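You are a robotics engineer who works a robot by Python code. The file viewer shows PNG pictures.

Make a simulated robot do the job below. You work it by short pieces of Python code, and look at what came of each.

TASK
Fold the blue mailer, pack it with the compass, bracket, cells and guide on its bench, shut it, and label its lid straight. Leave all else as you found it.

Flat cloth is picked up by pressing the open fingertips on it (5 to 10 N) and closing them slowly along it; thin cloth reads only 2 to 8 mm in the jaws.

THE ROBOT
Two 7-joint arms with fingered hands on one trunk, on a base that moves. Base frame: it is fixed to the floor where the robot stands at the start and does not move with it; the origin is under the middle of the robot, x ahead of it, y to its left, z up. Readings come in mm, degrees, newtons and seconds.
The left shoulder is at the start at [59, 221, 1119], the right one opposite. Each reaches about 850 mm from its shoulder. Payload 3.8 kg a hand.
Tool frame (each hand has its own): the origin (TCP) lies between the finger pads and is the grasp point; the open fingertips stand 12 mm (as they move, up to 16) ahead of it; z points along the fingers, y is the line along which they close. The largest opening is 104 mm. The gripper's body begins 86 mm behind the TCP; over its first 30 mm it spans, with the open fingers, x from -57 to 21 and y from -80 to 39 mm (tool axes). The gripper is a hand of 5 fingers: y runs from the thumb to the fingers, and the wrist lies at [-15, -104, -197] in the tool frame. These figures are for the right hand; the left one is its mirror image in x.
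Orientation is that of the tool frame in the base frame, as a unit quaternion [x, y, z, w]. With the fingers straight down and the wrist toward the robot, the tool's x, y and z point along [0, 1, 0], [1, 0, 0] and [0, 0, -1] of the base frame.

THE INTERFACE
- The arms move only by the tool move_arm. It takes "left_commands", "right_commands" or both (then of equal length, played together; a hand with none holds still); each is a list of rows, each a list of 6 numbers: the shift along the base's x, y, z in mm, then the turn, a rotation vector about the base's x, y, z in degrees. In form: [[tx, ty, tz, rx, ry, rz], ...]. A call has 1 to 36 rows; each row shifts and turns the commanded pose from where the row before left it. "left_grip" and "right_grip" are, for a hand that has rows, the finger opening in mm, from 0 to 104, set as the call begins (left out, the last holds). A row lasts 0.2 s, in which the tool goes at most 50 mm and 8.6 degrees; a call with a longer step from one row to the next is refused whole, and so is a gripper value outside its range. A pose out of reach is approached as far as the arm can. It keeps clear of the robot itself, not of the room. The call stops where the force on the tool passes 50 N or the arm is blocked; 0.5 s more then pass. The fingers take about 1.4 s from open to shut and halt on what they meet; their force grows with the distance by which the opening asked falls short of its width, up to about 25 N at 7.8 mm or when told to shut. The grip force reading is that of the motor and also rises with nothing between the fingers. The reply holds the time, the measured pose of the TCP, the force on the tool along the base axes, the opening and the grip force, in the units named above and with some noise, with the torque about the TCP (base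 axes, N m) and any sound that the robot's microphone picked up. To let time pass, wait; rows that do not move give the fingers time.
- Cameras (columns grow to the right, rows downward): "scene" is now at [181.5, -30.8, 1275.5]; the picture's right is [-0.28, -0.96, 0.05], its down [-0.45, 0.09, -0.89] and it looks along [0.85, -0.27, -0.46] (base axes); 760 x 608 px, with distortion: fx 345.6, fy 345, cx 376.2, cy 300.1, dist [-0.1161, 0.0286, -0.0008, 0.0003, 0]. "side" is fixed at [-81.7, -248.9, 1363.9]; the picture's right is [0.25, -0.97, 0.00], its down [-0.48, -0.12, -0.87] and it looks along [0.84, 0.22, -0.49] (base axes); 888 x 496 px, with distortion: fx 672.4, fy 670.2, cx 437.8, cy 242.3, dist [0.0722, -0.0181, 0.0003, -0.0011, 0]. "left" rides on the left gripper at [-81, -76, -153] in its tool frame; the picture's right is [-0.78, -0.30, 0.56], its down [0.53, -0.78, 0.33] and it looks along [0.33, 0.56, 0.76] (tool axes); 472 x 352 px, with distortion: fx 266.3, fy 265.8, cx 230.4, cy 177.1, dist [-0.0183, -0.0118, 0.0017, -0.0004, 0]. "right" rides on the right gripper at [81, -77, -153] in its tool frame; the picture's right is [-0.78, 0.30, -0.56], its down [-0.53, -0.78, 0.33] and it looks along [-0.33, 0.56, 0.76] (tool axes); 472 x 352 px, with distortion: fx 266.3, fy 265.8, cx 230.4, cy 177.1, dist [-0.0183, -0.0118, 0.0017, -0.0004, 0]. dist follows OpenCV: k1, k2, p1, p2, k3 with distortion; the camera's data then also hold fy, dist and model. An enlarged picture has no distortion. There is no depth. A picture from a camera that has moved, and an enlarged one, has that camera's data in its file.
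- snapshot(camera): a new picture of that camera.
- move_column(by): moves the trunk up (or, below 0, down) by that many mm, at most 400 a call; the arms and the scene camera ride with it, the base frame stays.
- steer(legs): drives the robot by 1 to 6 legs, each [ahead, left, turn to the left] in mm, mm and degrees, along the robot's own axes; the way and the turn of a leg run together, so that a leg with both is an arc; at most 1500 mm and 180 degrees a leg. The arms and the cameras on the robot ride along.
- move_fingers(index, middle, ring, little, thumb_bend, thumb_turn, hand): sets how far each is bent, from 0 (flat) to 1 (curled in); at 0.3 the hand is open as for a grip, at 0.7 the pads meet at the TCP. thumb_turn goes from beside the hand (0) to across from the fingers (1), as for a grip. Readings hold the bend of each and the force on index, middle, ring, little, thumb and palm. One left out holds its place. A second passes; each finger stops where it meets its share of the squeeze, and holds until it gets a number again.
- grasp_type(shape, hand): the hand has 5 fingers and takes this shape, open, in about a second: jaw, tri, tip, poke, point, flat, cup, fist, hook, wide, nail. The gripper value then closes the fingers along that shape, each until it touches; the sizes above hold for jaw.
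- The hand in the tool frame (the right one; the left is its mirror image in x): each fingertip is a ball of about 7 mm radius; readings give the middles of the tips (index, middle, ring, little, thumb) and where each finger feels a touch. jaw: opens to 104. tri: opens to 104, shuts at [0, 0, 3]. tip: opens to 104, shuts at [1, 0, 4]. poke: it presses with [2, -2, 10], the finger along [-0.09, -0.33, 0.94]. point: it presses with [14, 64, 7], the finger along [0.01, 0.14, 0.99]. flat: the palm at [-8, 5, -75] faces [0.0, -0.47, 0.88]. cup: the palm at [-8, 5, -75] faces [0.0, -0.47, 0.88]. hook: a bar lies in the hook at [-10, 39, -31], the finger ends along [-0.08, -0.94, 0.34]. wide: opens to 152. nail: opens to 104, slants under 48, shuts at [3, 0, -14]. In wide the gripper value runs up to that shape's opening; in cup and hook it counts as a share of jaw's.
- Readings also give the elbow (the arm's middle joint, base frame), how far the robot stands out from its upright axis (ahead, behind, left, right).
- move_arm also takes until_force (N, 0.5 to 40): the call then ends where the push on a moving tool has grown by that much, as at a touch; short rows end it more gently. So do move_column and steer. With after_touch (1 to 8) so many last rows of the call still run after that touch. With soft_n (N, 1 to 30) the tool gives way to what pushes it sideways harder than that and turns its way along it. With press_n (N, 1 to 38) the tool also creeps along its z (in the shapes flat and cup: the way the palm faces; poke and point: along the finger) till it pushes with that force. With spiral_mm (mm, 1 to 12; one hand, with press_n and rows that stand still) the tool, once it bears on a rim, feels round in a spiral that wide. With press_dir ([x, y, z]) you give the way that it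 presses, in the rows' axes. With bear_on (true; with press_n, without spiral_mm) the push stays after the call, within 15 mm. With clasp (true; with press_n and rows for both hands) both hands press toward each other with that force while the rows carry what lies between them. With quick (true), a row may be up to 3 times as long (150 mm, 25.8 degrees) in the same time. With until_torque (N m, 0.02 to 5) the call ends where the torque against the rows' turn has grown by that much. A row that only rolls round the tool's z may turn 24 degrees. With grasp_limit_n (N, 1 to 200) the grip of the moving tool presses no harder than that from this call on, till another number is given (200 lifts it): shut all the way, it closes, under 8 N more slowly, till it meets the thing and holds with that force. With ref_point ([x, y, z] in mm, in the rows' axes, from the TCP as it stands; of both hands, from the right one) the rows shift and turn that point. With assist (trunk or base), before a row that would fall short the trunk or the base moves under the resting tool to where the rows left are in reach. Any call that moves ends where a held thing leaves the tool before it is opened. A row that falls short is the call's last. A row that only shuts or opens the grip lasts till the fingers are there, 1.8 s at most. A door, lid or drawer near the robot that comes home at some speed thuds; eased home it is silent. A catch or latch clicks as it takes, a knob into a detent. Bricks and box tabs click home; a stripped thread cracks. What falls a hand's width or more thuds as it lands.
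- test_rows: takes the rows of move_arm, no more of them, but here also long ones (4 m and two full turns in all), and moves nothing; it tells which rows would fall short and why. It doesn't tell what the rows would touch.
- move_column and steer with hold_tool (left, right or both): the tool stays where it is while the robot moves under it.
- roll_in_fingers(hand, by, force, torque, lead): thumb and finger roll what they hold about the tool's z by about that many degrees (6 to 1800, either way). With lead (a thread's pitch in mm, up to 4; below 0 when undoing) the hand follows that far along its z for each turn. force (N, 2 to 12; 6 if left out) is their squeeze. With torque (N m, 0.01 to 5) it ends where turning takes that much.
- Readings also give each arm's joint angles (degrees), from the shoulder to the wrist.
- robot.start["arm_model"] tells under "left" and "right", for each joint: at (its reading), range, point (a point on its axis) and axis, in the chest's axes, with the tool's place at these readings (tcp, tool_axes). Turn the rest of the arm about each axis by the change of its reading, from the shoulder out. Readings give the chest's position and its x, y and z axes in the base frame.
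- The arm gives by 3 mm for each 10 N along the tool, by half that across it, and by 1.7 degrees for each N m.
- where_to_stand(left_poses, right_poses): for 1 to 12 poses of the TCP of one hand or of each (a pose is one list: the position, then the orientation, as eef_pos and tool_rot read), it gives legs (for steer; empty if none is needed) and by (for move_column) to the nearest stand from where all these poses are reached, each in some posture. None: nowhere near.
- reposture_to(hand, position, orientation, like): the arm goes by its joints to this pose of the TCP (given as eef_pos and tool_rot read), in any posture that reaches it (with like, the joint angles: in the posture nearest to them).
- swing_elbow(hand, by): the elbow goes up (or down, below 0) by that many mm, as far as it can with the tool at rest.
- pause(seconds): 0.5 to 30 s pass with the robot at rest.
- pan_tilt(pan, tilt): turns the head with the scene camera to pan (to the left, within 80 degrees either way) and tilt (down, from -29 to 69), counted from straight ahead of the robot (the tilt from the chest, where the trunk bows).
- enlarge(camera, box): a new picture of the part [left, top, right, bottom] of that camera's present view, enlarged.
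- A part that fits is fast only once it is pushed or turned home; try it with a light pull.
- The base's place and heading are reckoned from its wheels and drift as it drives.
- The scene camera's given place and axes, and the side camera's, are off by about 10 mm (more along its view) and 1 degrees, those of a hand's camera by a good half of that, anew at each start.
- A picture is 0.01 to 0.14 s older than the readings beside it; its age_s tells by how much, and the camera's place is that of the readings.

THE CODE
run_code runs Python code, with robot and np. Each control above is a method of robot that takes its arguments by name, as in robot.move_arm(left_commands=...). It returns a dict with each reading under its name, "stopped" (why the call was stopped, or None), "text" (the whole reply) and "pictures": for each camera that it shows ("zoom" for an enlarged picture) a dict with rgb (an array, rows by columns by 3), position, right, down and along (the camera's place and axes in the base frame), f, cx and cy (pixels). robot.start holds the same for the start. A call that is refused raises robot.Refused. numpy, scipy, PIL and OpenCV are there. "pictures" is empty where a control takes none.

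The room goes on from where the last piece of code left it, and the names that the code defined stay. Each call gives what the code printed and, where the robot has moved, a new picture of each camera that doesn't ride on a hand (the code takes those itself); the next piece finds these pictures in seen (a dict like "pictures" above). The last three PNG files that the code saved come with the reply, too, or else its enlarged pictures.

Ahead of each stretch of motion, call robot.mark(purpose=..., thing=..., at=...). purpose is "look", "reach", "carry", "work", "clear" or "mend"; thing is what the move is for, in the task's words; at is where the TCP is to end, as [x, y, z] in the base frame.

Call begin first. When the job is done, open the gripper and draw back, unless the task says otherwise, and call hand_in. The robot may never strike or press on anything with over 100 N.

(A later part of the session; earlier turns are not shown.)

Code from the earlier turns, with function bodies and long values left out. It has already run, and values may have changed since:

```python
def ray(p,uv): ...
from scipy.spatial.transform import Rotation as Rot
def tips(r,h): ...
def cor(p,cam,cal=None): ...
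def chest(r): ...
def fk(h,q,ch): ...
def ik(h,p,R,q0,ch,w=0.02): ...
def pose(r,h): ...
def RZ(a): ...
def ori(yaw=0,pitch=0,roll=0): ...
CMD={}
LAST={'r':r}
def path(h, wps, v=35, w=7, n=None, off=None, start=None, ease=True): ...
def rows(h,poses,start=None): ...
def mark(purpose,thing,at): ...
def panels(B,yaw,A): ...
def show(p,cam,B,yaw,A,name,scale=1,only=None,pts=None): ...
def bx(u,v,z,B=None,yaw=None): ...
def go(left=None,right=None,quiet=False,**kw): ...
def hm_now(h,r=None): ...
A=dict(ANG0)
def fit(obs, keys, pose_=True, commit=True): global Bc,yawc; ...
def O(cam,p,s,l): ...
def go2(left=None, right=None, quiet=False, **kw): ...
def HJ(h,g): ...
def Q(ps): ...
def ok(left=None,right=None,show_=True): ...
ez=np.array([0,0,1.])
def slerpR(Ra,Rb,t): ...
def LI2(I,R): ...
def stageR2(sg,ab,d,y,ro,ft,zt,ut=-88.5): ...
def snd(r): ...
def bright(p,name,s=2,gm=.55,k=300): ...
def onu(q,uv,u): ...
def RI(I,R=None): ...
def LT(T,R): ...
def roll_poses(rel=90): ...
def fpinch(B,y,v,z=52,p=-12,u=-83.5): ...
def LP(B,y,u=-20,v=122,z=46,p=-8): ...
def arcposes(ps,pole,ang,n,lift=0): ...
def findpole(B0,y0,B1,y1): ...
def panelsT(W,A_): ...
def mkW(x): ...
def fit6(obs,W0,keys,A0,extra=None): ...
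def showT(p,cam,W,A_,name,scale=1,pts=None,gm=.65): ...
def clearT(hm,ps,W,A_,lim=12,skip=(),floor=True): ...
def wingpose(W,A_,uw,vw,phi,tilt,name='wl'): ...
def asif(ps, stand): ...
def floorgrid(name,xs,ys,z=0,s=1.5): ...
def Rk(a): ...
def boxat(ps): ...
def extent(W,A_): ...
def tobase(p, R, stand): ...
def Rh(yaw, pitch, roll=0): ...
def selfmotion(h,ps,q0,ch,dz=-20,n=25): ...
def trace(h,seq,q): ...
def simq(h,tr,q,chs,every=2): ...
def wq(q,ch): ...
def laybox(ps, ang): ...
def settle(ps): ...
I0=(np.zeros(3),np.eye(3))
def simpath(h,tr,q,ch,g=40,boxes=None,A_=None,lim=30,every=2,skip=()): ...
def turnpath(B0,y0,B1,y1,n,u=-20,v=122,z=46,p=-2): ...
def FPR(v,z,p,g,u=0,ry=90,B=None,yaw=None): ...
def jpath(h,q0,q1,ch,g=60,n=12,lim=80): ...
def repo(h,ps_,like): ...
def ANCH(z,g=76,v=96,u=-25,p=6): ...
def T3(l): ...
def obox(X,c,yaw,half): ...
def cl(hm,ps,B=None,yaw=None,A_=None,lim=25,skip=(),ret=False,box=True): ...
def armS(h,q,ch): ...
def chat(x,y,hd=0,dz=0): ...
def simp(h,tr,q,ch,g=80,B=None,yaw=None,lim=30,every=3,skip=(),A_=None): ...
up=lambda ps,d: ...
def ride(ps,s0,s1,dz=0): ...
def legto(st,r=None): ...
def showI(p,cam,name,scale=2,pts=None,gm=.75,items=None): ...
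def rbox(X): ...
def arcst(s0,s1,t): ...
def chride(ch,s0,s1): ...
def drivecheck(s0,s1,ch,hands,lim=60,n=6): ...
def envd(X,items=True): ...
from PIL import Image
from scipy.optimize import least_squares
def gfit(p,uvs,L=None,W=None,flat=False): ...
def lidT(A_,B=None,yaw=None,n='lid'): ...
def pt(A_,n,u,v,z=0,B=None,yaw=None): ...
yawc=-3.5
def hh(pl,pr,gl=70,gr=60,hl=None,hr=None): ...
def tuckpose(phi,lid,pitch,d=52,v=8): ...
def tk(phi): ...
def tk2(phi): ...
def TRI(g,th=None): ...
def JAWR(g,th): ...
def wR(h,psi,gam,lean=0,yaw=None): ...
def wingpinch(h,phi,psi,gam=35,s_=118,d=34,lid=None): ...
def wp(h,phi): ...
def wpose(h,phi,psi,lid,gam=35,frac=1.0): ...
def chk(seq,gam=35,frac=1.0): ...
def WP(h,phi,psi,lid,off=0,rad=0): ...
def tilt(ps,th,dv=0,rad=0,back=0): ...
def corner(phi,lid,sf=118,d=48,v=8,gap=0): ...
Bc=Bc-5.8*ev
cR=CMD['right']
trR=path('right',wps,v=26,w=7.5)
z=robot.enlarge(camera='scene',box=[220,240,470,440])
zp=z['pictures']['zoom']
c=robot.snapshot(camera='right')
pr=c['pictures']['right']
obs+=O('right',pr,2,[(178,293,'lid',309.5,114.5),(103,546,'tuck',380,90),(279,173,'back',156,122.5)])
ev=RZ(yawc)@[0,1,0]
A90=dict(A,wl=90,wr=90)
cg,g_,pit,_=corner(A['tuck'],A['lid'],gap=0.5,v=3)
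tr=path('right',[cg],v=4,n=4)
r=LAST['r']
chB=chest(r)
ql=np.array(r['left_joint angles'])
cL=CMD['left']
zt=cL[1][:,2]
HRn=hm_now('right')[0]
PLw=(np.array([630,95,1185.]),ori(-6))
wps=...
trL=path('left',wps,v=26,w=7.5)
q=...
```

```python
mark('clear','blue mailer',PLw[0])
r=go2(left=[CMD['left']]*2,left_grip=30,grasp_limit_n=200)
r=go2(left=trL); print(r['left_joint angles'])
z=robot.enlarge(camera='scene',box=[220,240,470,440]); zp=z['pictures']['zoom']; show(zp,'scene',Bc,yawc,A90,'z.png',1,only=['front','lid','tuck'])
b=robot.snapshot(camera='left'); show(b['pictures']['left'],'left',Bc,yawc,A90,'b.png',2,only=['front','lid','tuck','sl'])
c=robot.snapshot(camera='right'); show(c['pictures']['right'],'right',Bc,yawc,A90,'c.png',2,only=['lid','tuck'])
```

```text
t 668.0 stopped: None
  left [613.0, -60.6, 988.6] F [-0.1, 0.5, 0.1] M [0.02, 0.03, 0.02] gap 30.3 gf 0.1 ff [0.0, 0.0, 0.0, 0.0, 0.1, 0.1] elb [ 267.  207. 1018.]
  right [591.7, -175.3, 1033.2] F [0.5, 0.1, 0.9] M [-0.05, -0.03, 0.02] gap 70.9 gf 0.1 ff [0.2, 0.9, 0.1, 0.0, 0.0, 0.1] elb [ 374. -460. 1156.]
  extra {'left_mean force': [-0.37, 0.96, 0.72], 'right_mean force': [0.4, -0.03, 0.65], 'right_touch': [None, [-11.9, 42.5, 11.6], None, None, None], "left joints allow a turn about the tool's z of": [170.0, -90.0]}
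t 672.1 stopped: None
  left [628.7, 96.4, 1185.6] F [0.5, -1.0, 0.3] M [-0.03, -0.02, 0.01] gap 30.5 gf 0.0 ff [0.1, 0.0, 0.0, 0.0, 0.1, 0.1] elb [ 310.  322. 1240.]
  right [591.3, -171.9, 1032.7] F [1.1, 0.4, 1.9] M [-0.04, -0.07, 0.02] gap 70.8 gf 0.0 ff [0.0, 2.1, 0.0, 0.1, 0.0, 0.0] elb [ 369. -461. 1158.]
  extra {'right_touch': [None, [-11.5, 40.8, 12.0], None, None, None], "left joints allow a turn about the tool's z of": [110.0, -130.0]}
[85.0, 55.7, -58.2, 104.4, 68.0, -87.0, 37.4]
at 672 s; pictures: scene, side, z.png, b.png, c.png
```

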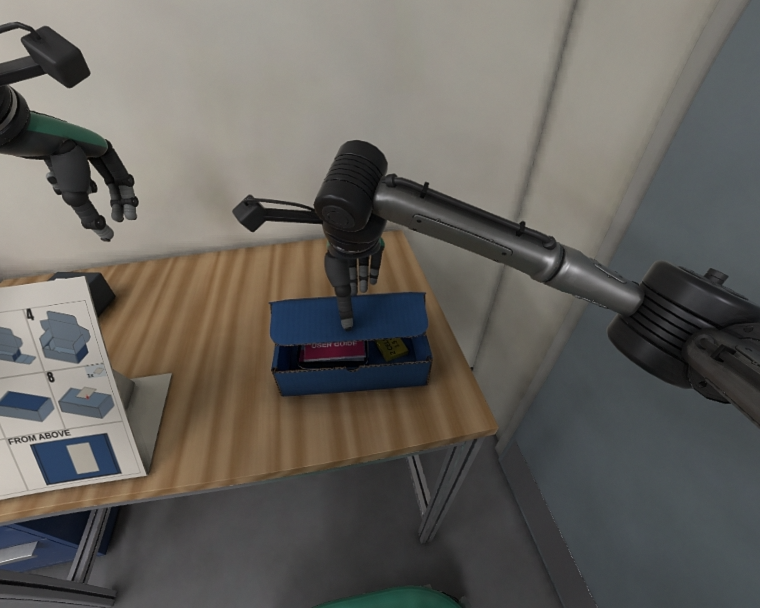

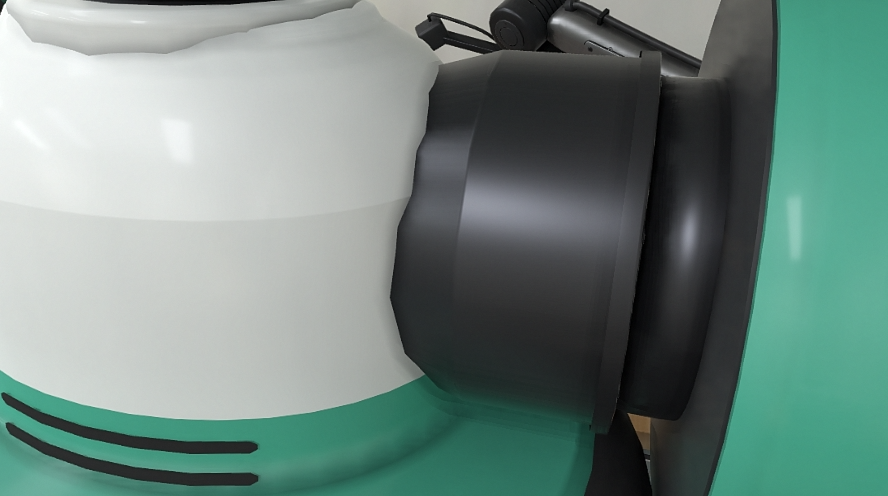

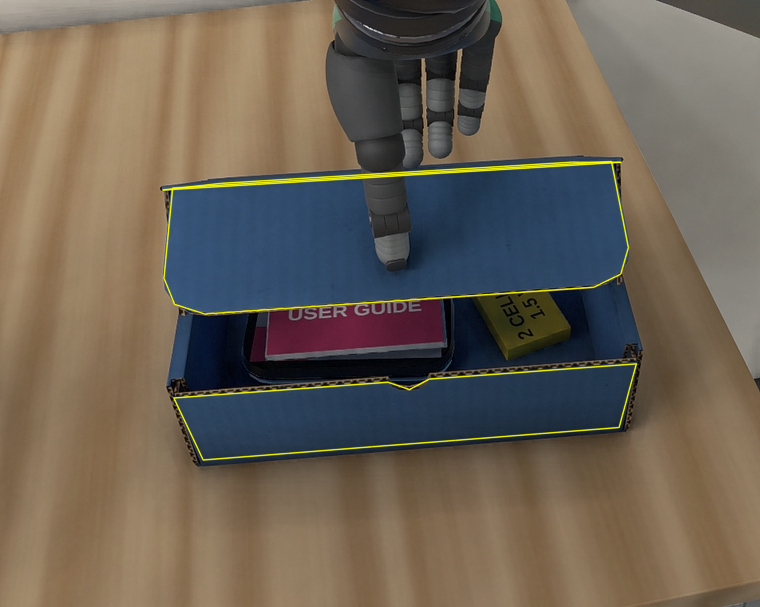

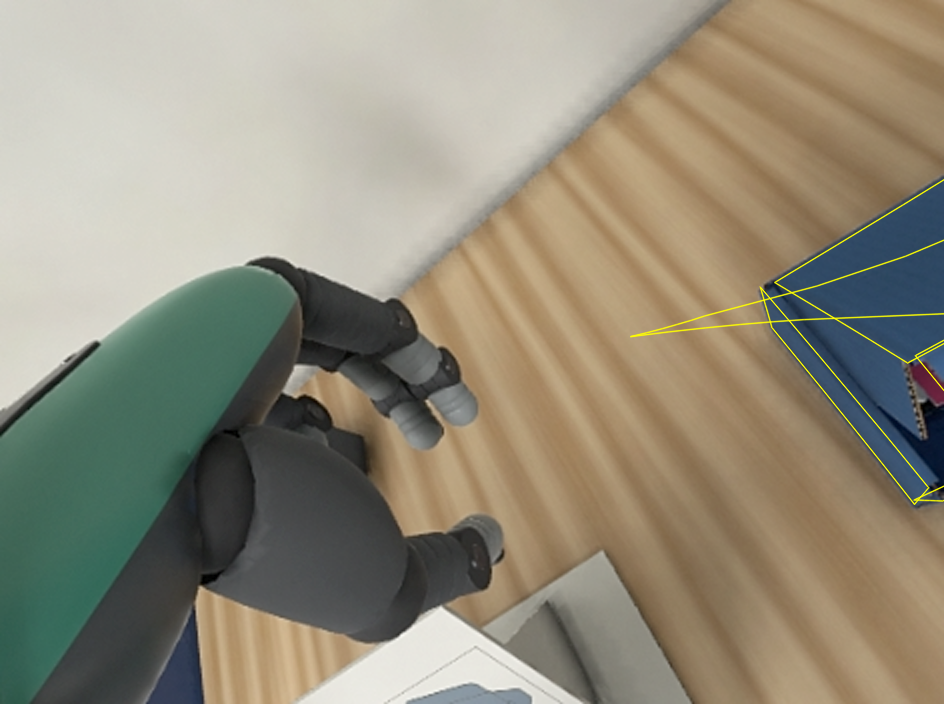

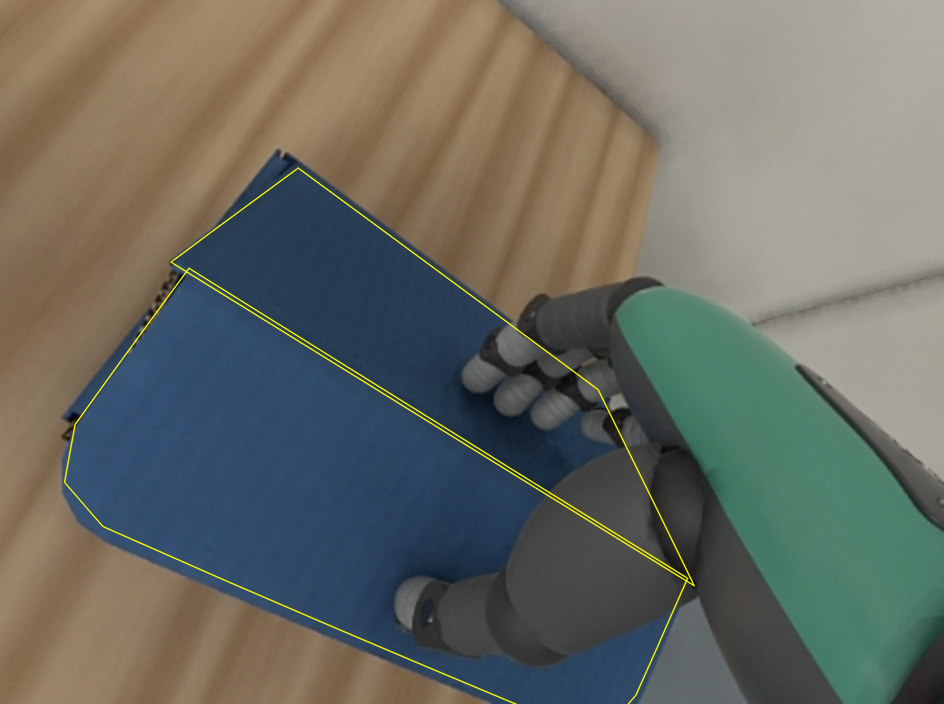

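```python
l0=A['lid']; t0=A['tuck']
def cseq(l): 
    out=[corner(ph,ld,v=3,gap=0) for ph,ld in l]; return [o[0] for o in out],[round(o[1],1) for o in out],out[-1][3]
s1,g1,a1=cseq([(t0+3,l0),(t0+9,l0+.5),(t0+15,l0+1),(t0+21,l0+1.5),(82,l0+2)])
s2,g2_,a2=cseq([(86,l0+2.5),(91,l0+3.2),(96,l0+4),(101,l0+5),(105,l0+5.5)])
print(g1,g2_,np.round(rows('right',s1+s2),1))
q=np.array(r['right_joint angles']); chB=chest(r)
for ps,g,a in((s1[-1],g1[-1],a1),(s2[-1],g2_[-1],a2)):
    q,e,_=ik('right',*ps,q,chB); print(np.round(q),e,cl(HJ('right',g),ps,A_=a,lim=20),'|',cl(armS('right',q,chB),I0,A_=a,lim=50))
mark('work','blue mailer',s2[-1][0])
if ok(right=s1+s2):
    r=go(right=s1,right_grip=round(g1[-1]+1),grasp_limit_n=10)
z=robot.enlarge(camera='scene',box=[220,240,470,440]); zp=z['pictures']['zoom']; show(zp,'scene',Bc,yawc,a1,'z.png',1,only=['front','lid','tuck'])
```

```text
[np.float64(67.4), np.float64(66.0), np.float64(64.4), np.float64(62.6), np.float64(60.6)] [np.float64(59.2), np.float64(57.2), np.float64(55.1), np.float64(52.9), np.float64(51.1)] [[-0.1  0.  -1.7 -0.2 -1.7 -0. ]
 [-0.5  0.1 -3.6 -0.4 -4.   0. ]
 [-0.2  0.  -3.5 -0.4 -4.   0. ]
 [ 0.1 -0.  -3.4 -0.4 -4.  -0. ]
 [ 0.3 -0.  -3.2 -0.4 -3.9 -0. ]
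 [ 0.2 -0.  -2.5 -0.3 -2.9  0. ]
 [ 0.3 -0.  -3.2 -0.4 -3.7  0. ]
 [ 0.4 -0.  -3.2 -0.4 -3.8 -0. ]
 [ 0.3 -0.  -3.5 -0.4 -4.   0. ]
 [ 0.7 -0.1 -2.1 -0.3 -3.  -0. ]]
[ 67.  33. -72. 115.  26. -92.  77.] 0.0021021394172470688 lid:middleD-3 tuck:thumbD-2 | 
[ 63.  35. -82. 120.   2. -90.  86.] 0.002160472718875089 lid:middleD-2 tuck:thumbD-2 | 
10 rows: every row is in reach
t 673.7 stopped: None
  left [628.4, 96.3, 1185.4] F [0.4, 0.0, -0.5] M [0.0, -0.01, 0.03] gap 30.5 gf 0.1 ff [0.1, 0.0, 0.0, 0.1, 0.1, 0.0] elb [ 310.  322. 1240.]
  right [590.8, -171.7, 1018.0] F [-1.7, 0.0, 2.1] M [-0.01, 0.0, 0.07] gap 57.3 gf 1.4 ff [0.6, 0.5, 0.6, 0.0, 2.2, 0.1] elb [ 355. -481. 1145.]
  extra {'right_touch': [[6.6, 31.1, 8.1], [-11.3, 30.6, 7.5], [-26.4, 26.7, 3.3], None, [-0.5, -32.9, 9.0]], "right joints allow a turn about the tool's z of": [100.0, -230.0]}
at 674 s; pictures: scene, side, z.png
```

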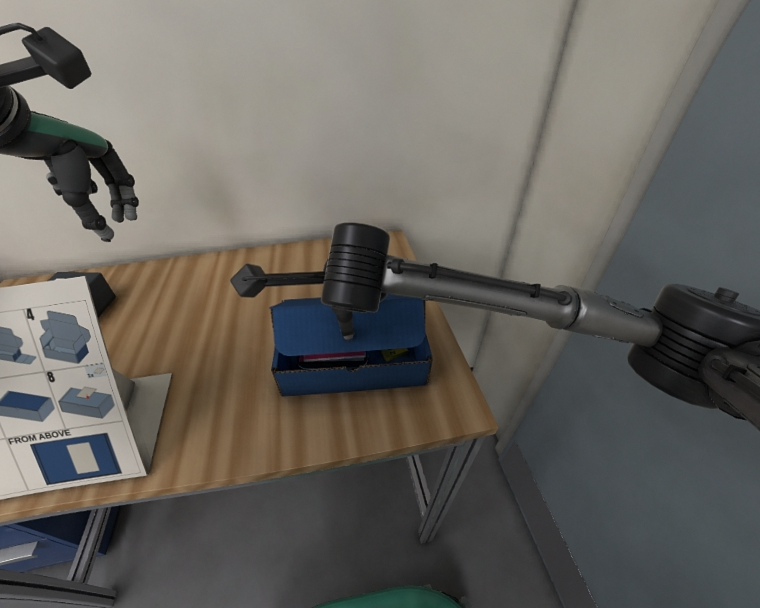

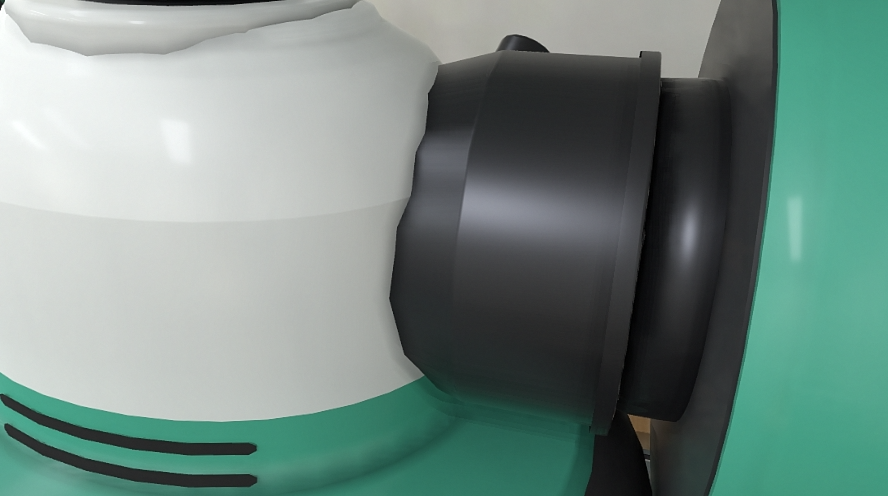

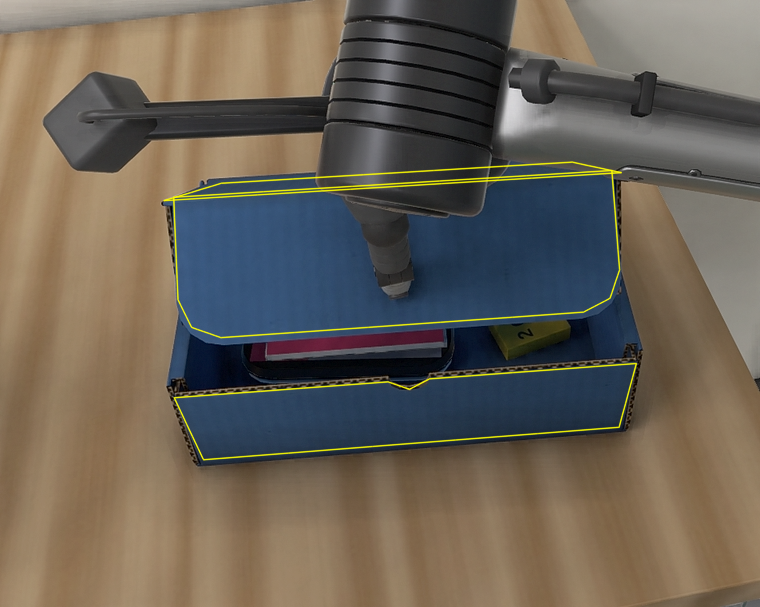

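```python
r=go(right=s2+[s2[-1]],right_grip=52)
z=robot.enlarge(camera='scene',box=[220,240,470,440]); zp=z['pictures']['zoom']; show(zp,'scene',Bc,yawc,a2,'z.png',1,only=['front','lid','tuck'])
c=robot.snapshot(camera='right'); show(c['pictures']['right'],'right',Bc,yawc,a2,'c.png',2,only=['lid','tuck','front'])
T=tips(r,'right'); print([np.round(RZ(-yawc)@(t-Bc),1) for t in T])
```

```text
t 675.3 stopped: None
  left [628.4, 96.0, 1185.7] F [-0.7, 0.5, -0.2] M [-0.01, 0.0, -0.04] gap 30.5 gf 0.1 ff [0.0, 0.1, 0.0, 0.1, 0.0, 0.0] elb [ 308.  324. 1237.]
  right [592.0, -172.4, 1003.5] F [-1.9, 0.4, 2.4] M [-0.01, 0.08, -0.03] gap 48.9 gf 0.5 ff [0.1, 0.1, 0.1, 0.0, 3.1, 0.0] elb [ 344. -489. 1127.]
  extra {'right_touch': [None, None, None, None, [-0.3, -28.6, 8.4]], "right joints allow a turn about the tool's z of": [40.0, -260.0]}
[array([-13.7,   8.8, 151.5]), array([-14.8,  -7.7, 150.1]), array([-16. , -23.9, 154.1]), array([-23.1, -38.4, 162.9]), array([-72.1,   3. , 123.1])]
at 675 s; pictures: scene, side, z.png, c.png
```

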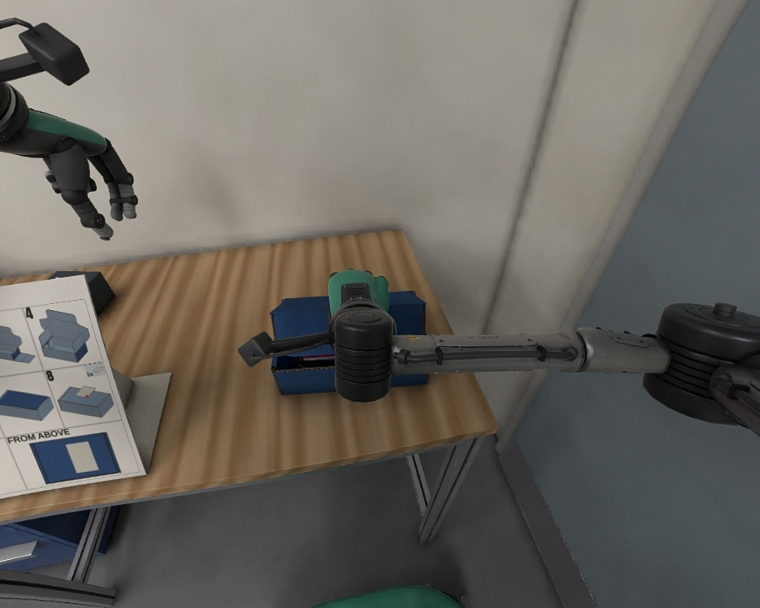

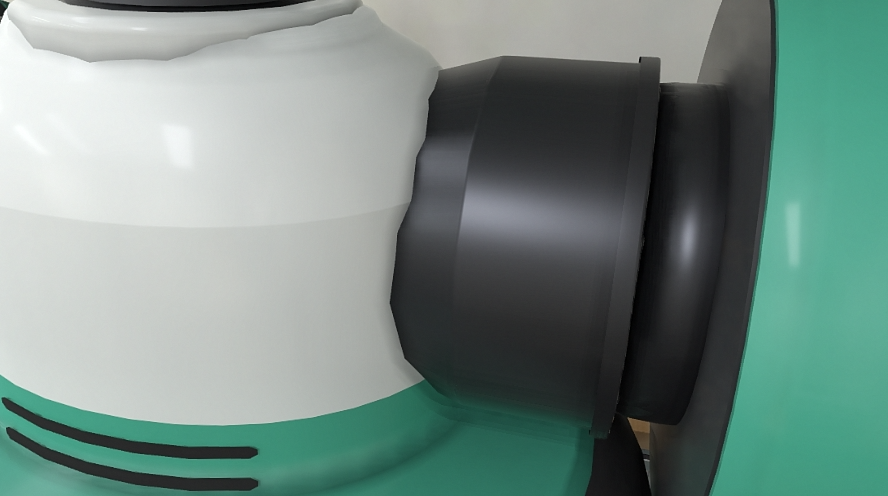

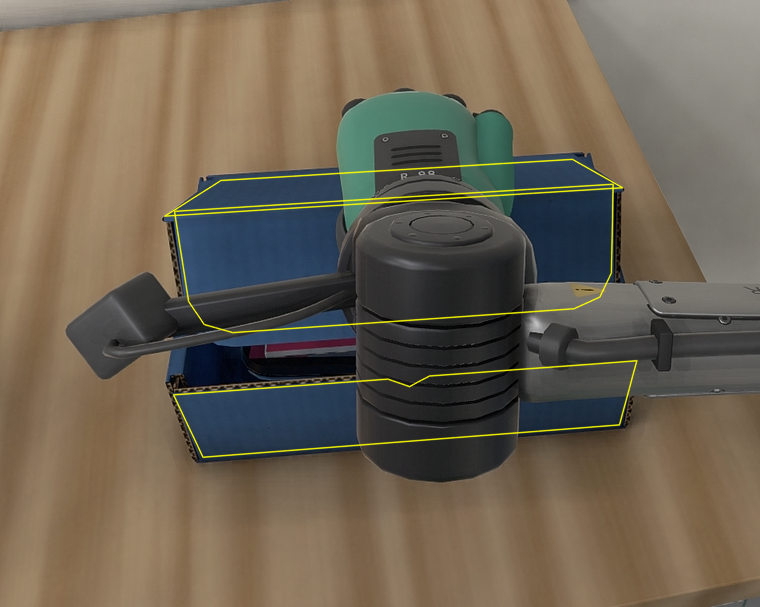

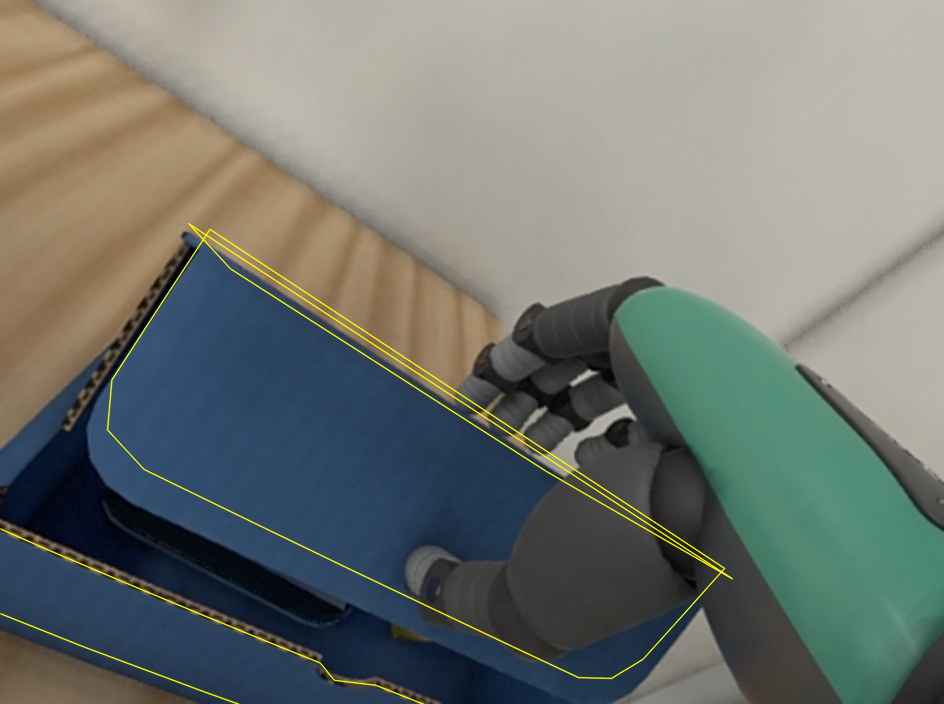

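```python
pr=c['pictures']['right']; A.update(lid=a2['lid'],tuck=100,wl=90,wr=90)
obs=O('scene',zp,1,[(164,218,'lid',309.5,114.5),(622,190,'lid',309.5,-114.5),(237,343,'tuck',380,90),(175,392,'front',-156,122.5),(201,458,'base',-80,125.5),(626,426,'base',-80,-125.5),(218,180,'lid',156,114.5)])
obs+=O('right',pr,2,[(185,238,'lid',309.5,114.5),(130,495,'tuck',380,90),(612,700,'tuck',377,-98),(320,660,'front',-156,11)])
fit(obs,['front','back','lid','tuck'])
eu=RZ(yawc)@[1,0,0]; ev=RZ(yawc)@[0,1,0]
show(pr,'right',Bc,yawc,A,'c.png',2,only=['lid','tuck','front'])
ib=lambda X:np.round(RZ(-yawc)@(X-Bc),1)
hinge=pt(A,'lid',156,0,-1.5)
tip=pt(A,'tuck',380,0,-3); print('hinge',ib(hinge),'tip',ib(tip),'r',np.linalg.norm(tip-hinge),'wall',ib(pt(A,'front',-156,0,0)),np.linalg.norm(pt(A,'front',-156,0,0)-hinge))
T=tips(r,'right'); TT=np.linalg.inv(lidT(A,n='tuck')); TL=np.linalg.inv(lidT(A))
print('thumb on tuck',(TT@np.r_[T[4],1])[:3]-[309.5,0,0],'finger on lid',(TL@np.r_[T[1],1])[:3]-[156,0,0])
print('wing tip',ib(pt(A,'wl',280,182,0)))
```

```text
fit [ 636.4 -181.2  863.3] -5.6 {'front': np.float64(82.3), 'back': np.float64(90.2), 'lid': np.float64(54.9), 'tuck': np.float64(95.9)} res [ 1.2  0.7  0.9 -0.7 -2.4  0.9  0.4  0.5 -1.3  1.   0.4 -1.2  1.6  0.4  0.6 -1.8  0.1 -0.3 -1.8  0.4  1.2 -0.2]
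hinge [78.8  0.  75.5] tip [-82.6   0.  102.4] r 163.61631277438624 wall [-87.8  -0.   75. ] 166.55326989388024
thumb on tuck [47.5  4.2 -4.3] finger on lid [119.9  -6.9  -8.7]
wing tip [-61.6 113.   91.1]
at 675 s; pictures: c.png
```

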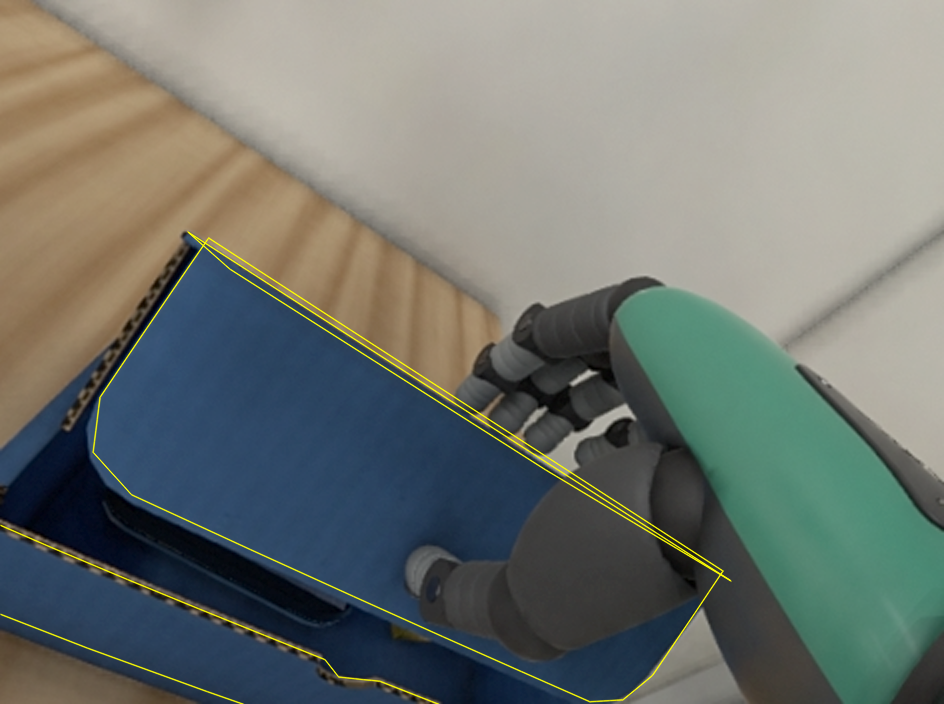

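```python
cR=CMD['right']; HRn=hm_now('right')[0]; PR=pose(r,'right')
def tl(ps,th,rad,pitchfrac=0.5):
    thumb=ps[0]+ps[1]@np.array(r['right_fingertips'][4])
    M=Rot.from_rotvec(-np.radians(th)*ev).as_matrix(); d=thumb-hinge; dp=d-(d@ev)*ev; t2=hinge+M@(d-rad*dp/np.linalg.norm(dp))
    M2=Rot.from_rotvec(-np.radians(th*pitchfrac)*ev).as_matrix(); R=M2@ps[1]
    return (t2-R@np.array(r['right_fingertips'][4]),R)
seq=[(0.8,2.5),(3,4),(5.5,4.5),(8,4.5),(10.5,4.5),(12.3,4.5)]
for th,rad in seq[1::2]:
    ps=tl(PR,th,rad); T=[ps[0]+ps[1]@np.array(t) for t in r['right_fingertips']]
    a=dict(A,lid=A['lid']+th); print(th,ib(T[4]),(np.linalg.inv(lidT(a))@np.r_[T[1],1])[:3]-[156,0,0],cl(HRn,ps,A_=a,lim=20,skip=('tuck',)))
tr=[tl(cR,th,rad) for th,rad in seq]
if ok(right=tr):
    r=go(right=tr+[tr[-1]],until_force=9)
a3=dict(A,lid=A['lid']+13,tuck=103)
z=robot.enlarge(camera='scene',box=[220,240,470,440]); zp=z['pictures']['zoom']; show(zp,'scene',Bc,yawc,a3,'z.png',1,only=['front','lid'])
c=robot.snapshot(camera='right'); show(c['pictures']['right'],'right',None,yawc,a3,'c.png',2)
```

```text
3 [-71.    4.2 114.1] [114.7  -6.9  -9.1] lid:middleD-1
8 [-73.4   4.2 100.9] [111.9  -6.9  -7.8] lid:middleD-2
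12.3 [-74.8   4.2  89.4] [110.   -6.9  -6.4] front:thumbD11 lid:middleD-4
6 rows: every row is in reach
right off by [ 3.5 -0.2 26.1]
t 676.4 stopped: stopped in row 3 (right hand): the held thing left the tool; the commanded pose is now the measured one
  left [628.7, 96.0, 1185.7] F [-0.3, 0.1, 0.0] M [0.01, 0.02, 0.0] gap 30.5 gf 0.0 ff [0.0, 0.0, 0.0, 0.0, 0.0, 0.0] elb [ 308.  324. 1237.]
  right [592.3, -172.8, 999.6] F [-2.4, 0.1, 2.5] M [-0.01, 0.1, 0.03] gap 52.1 gf 0.0 ff [0.0, 0.0, 0.0, 0.0, 2.8, 0.0] elb [ 341. -492. 1125.]
  extra {'right_touch': [None, None, None, None, [-0.1, -31.8, 7.8]], "right joints allow a turn about the tool's z of": [40.0, -260.0], 'stopped in row 3 (right hand)': 'the held thing left the tool; the commanded pose is now the measured one'}
at 676 s; pictures: scene, side, z.png, c.png
```

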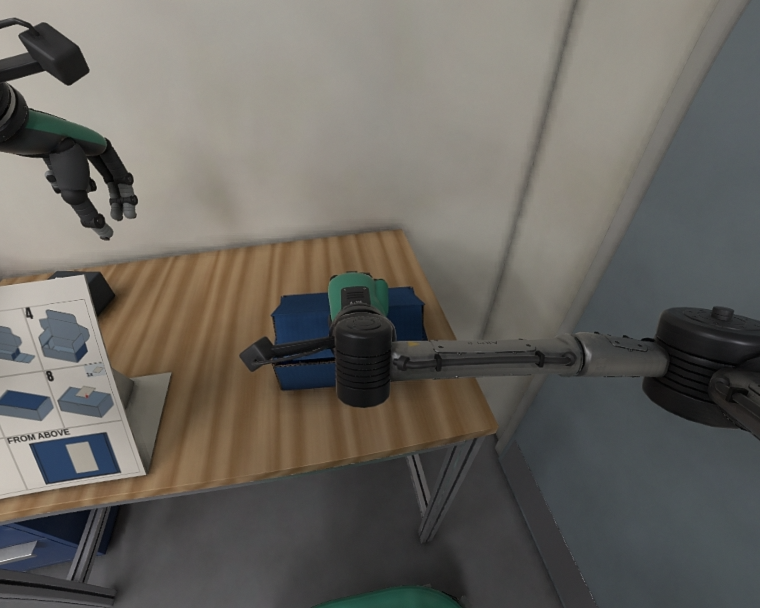

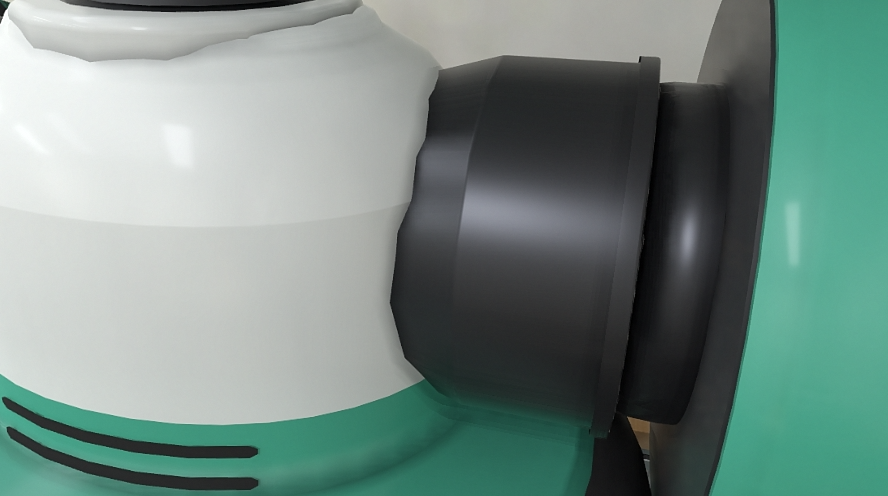

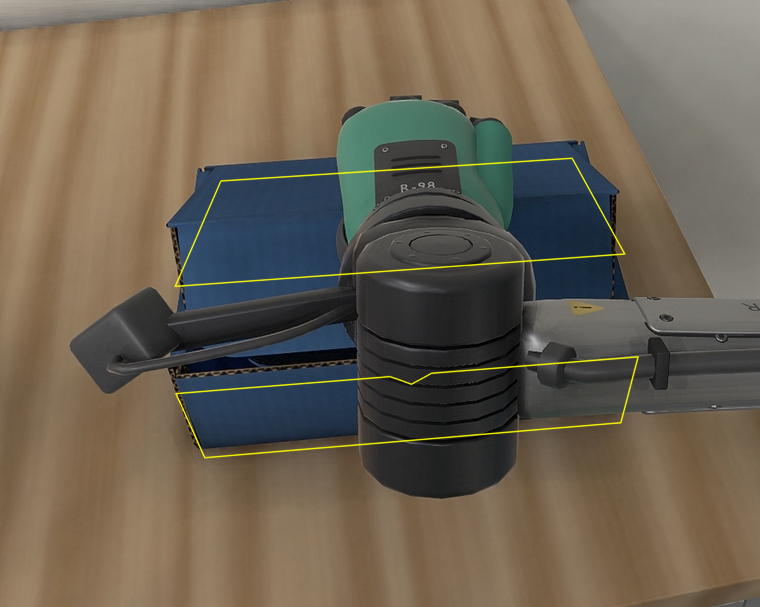

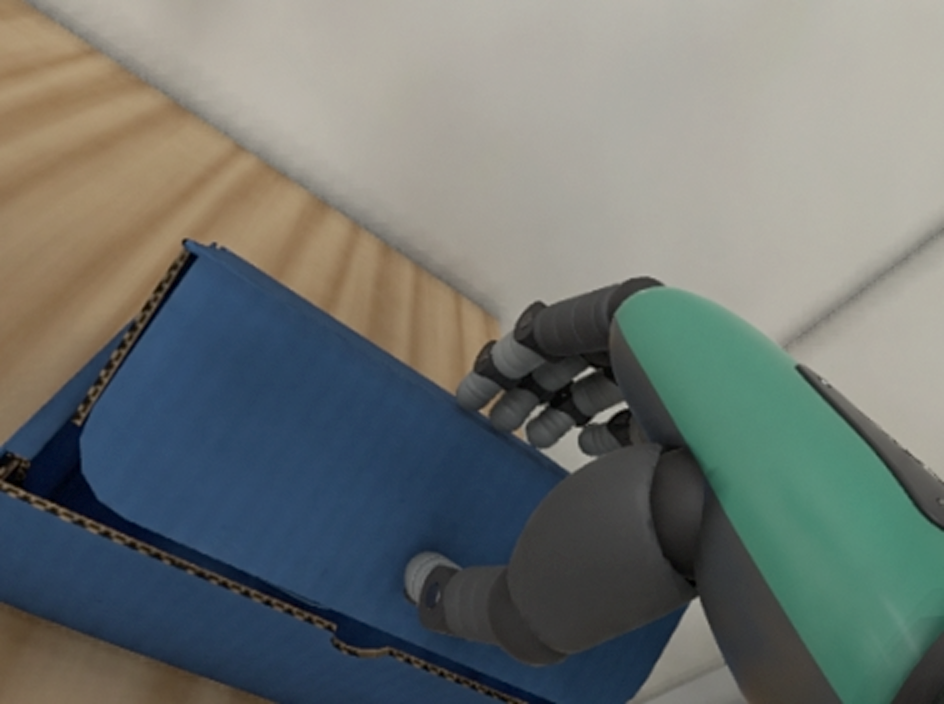

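```python
pr=c['pictures']['right']; A.update(lid=58,tuck=96)
def fitz(obs,keys):
    # like fit, but the features may lie on the outer face (last number)
    global Bc,yawc,eu,ev
    def unpack(x):
        a=dict(A); a.update(dict(zip(keys,x[3:]))); return np.array([x[0],x[1],Bc[2]]),x[2],a
    x0=np.r_[Bc[:2],yawc,[A[k] for k in keys]]
    def f(x):
        B,y,a=unpack(x); PN=panels(B,y,a); res=[]
        for c_,p,uv,n,u,v,w_ in obs:
            q=cor(p,c_); X=(PN[n][1]@[u,v,w_,1])[:3]; vv=ray(q,uv)[0]; d=X-q['position']; w=d-(d@vv)*vv
            res+=[w@q['right'],w@q['down']]
        return np.r_[res,(x[:3]-x0[:3])*0.03,(x[3:]-x0[3:])*0.003]
    s=least_squares(f,x0); Bc,yawc,a=unpack(s.x); A.update(a); eu=RZ(yawc)@[1,0,0]; ev=RZ(yawc)@[0,1,0]
    print('fit',Bc,round(yawc,1),{k:round(a[k],1) for k in keys},'res',np.round(s.fun[:2*len(obs)],1))
def Oz(cam,p,s,l): return [(cam,p,(a/s,b/s),n,u,v,w) for a,b,n,u,v,w in l]
obs=Oz('scene',zp,1,[(166,225,'lid',309.5,114.5,-1.5),(619,192,'lid',309.5,-114.5,-1.5),(176,374,'front',-156,122.5,-1.5),(199,448,'base',-80,125.5,-3),(217,167,'lid',156,114.5,-3),(570,143,'lid',156,-114.5,-3)])
obs+=Oz('right',pr,2,[(184,242,'lid',309.5,114.5,-1.5),(125,519,'tuck',380,90,-3),(333,626,'front',-156,11,-1.5),(388,652,'front',-156,-11,-1.5),(0,484,'front',-156,122,-1.5),(79,422,'wl',280,182,-1.5)])
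fitz(obs,['front','back','lid','tuck'])
show(pr,'right',Bc,yawc,A,'c.png',2,only=['lid','tuck','front','wl'])
hinge=pt(A,'lid',156,0,-1.5)
tip=pt(A,'tuck',380,0,-3); print('hinge',ib(hinge),'tip',ib(tip),'r',np.linalg.norm(tip-hinge),'wall',ib(pt(A,'front',-156,0,0)),np.linalg.norm(pt(A,'front',-156,0,0)-hinge))
T=tips(r,'right'); TT=np.linalg.inv(lidT(A,n='tuck')); TL=np.linalg.inv(lidT(A))
print('thumb on tuck',(TT@np.r_[T[4],1])[:3]-[309.5,0,0],'finger on lid',(TL@np.r_[T[1],1])[:3]-[156,0,0],ib(T[4]))
z=robot.enlarge(camera='right',box=[0,190,160,310]); im=z['pictures']['zoom']['rgb']; Image.fromarray(np.clip((im/255.)**0.6*270,0,255).astype('u1')).resize((944,702)).save('a.png')
```

```text
fit [ 647.2 -181.6  863.3] -5.2 {'front': np.float64(84.0), 'back': np.float64(91.2), 'lid': np.float64(57.7), 'tuck': np.float64(84.2)} res [ 1.8 -0.2  0.3  0.1  1.   1.2  1.   0.1  1.5  0.1 -1.7  0.4 -0.  -0.7 -2.3 -1.   0.6  0.3 -0.3 -0.9 -1.  -1.2 -0.2  0.8]
hinge [77.4 -0.  75.5] tip [-97.5  -0.   99.2] r 176.56653386690235 wall [-85.6  -0.   75.2] 163.0041179102495
thumb on tuck [48.4  4.2 -4. ] finger on lid [124.   -7.7 -10.4] [-85.1   4.2 117.5]
at 676 s; pictures: c.png, a.png
```

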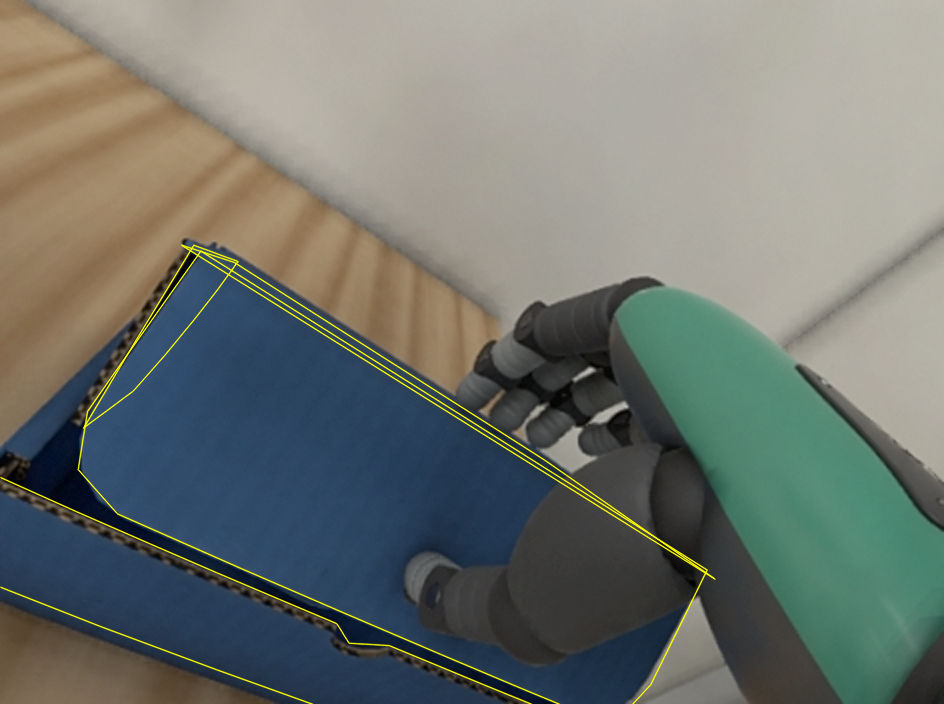

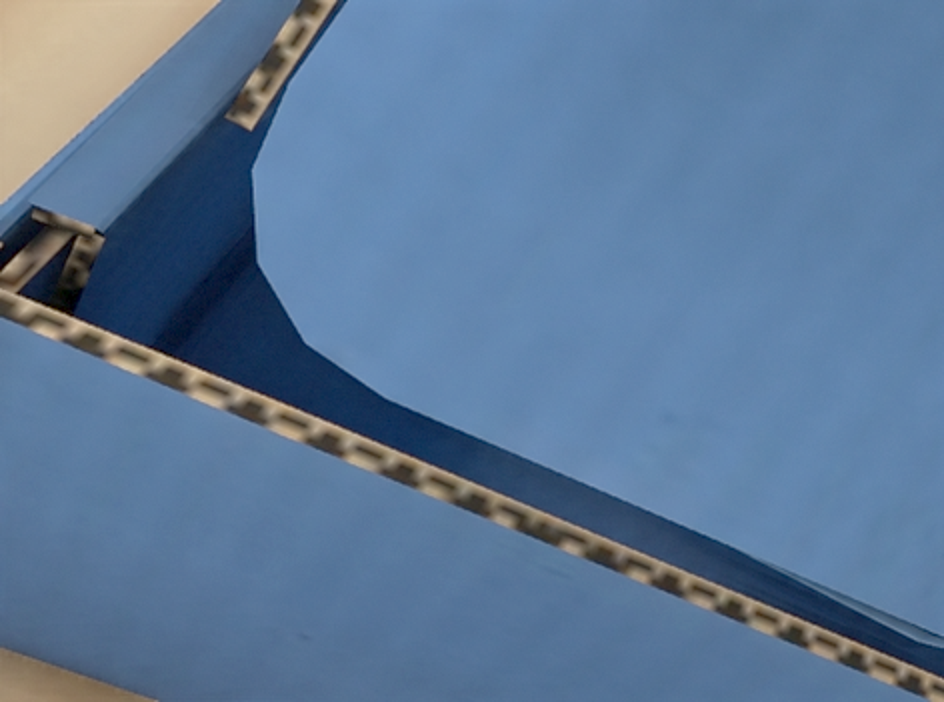

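```python
from scipy.optimize import brentq
FT=np.array(r['right_fingertips']); PR=pose(r,'right'); T=tips(r,'right')
ph0=brentq(lambda ph:(np.linalg.inv(lidT(dict(A,tuck=ph),n='tuck'))@np.r_[T[4],1])[2]+10,70,120); A['tuck']=ph0
th_t=(np.linalg.inv(lidT(A,n='tuck'))@np.r_[T[4],1])[:3]; print(ph0,th_t)
def hold(phi,lid,n=-6.5,dd=0):
    a=dict(A,tuck=phi,lid=lid); Tt=(lidT(a,n='tuck')@np.r_[th_t+[dd,0,0],1])[:3]; TL=np.linalg.inv(lidT(a))
    def ps(p): R=ori(yawc,p); return (Tt-R@FT[4],R)
    def f(p): P,R=ps(p); return (TL@np.r_[P+R@FT[1],1])[2]-n
    p=brentq(f,-60,10); P,R=ps(p); return (P,R),p,(TL@np.r_[P+R@FT[1],1])[0]-156,a
l0=A['lid']
seq=[(ph0+1,l0,-8),(ph0+5,l0,-6.8),(ph0+10,l0,-6.5),(ph0+15,l0,-6.5),(110,l0+.3,-6.5)]
out=[hold(*s_) for s_ in seq]; print([(np.round(o[0][0]),round(o[1],1),round(o[2])) for o in out], np.degrees(Rot.from_matrix(PR[1]@ori(yawc).T).as_rotvec()))
tr=[o[0] for o in out]; print(np.round(rows('right',tr),1))
mark('mend','blue mailer',tr[-1][0])
if ok(right=tr): r=go(right=tr+[tr[-1]])
z=robot.enlarge(camera='scene',box=[220,240,470,440]); zp=z['pictures']['zoom']; show(zp,'scene',Bc,yawc,out[-1][3],'z.png',1,only=['front','lid'])
c=robot.snapshot(camera='right'); show(c['pictures']['right'],'right',Bc,yawc,out[-1][3],'c.png',2,only=['lid','tuck','front'])
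```

```text
91.32762092833494 [357.2   4.2 -10. ]
[(array([ 594., -173.,  997.]), -22.9, 120), (array([ 597., -173.,  995.]), -21.7, 115), (array([ 601., -173.,  992.]), -21.4, 111), (array([ 605., -174.,  990.]), -21.0, 106), (array([ 607., -174.,  988.]), -20.8, 103)] [ -2.4 -26.3  -0.5]
[[ 1.2  0.2 -1.6  0.2  3.7  0.6]
 [ 3.  -0.3 -2.7  0.1  1.2  0. ]
 [ 3.6 -0.3 -2.4  0.   0.3 -0. ]
 [ 3.8 -0.4 -2.1  0.   0.4 -0. ]
 [ 2.7 -0.3 -2.2  0.   0.3  0. ]]
5 rows: every row is in reach
t 678.2 stopped: None
  left [628.2, 96.1, 1185.8] F [-0.5, -0.6, -0.3] M [-0.03, 0.03, 0.03] gap 30.5 gf 0.1 ff [0.0, 0.1, 0.0, 0.1, 0.1, 0.0] elb [ 308.  324. 1237.]
  right [607.7, -172.7, 989.2] F [-2.8, 0.3, 4.4] M [-0.01, -0.06, 0.0] gap 53.3 gf 0.0 ff [1.3, 2.0, 0.0, 0.0, 3.2, 0.0] elb [ 345. -490. 1130.]
  extra {'right_touch': [[5.6, 29.8, 7.9], [-11.9, 31.1, 11.4], None, None, [0.5, -31.8, 7.2]], "right joints allow a turn about the tool's z of": [90.0, -250.0]}
at 678 s; pictures: scene, side, z.png, c.png
```

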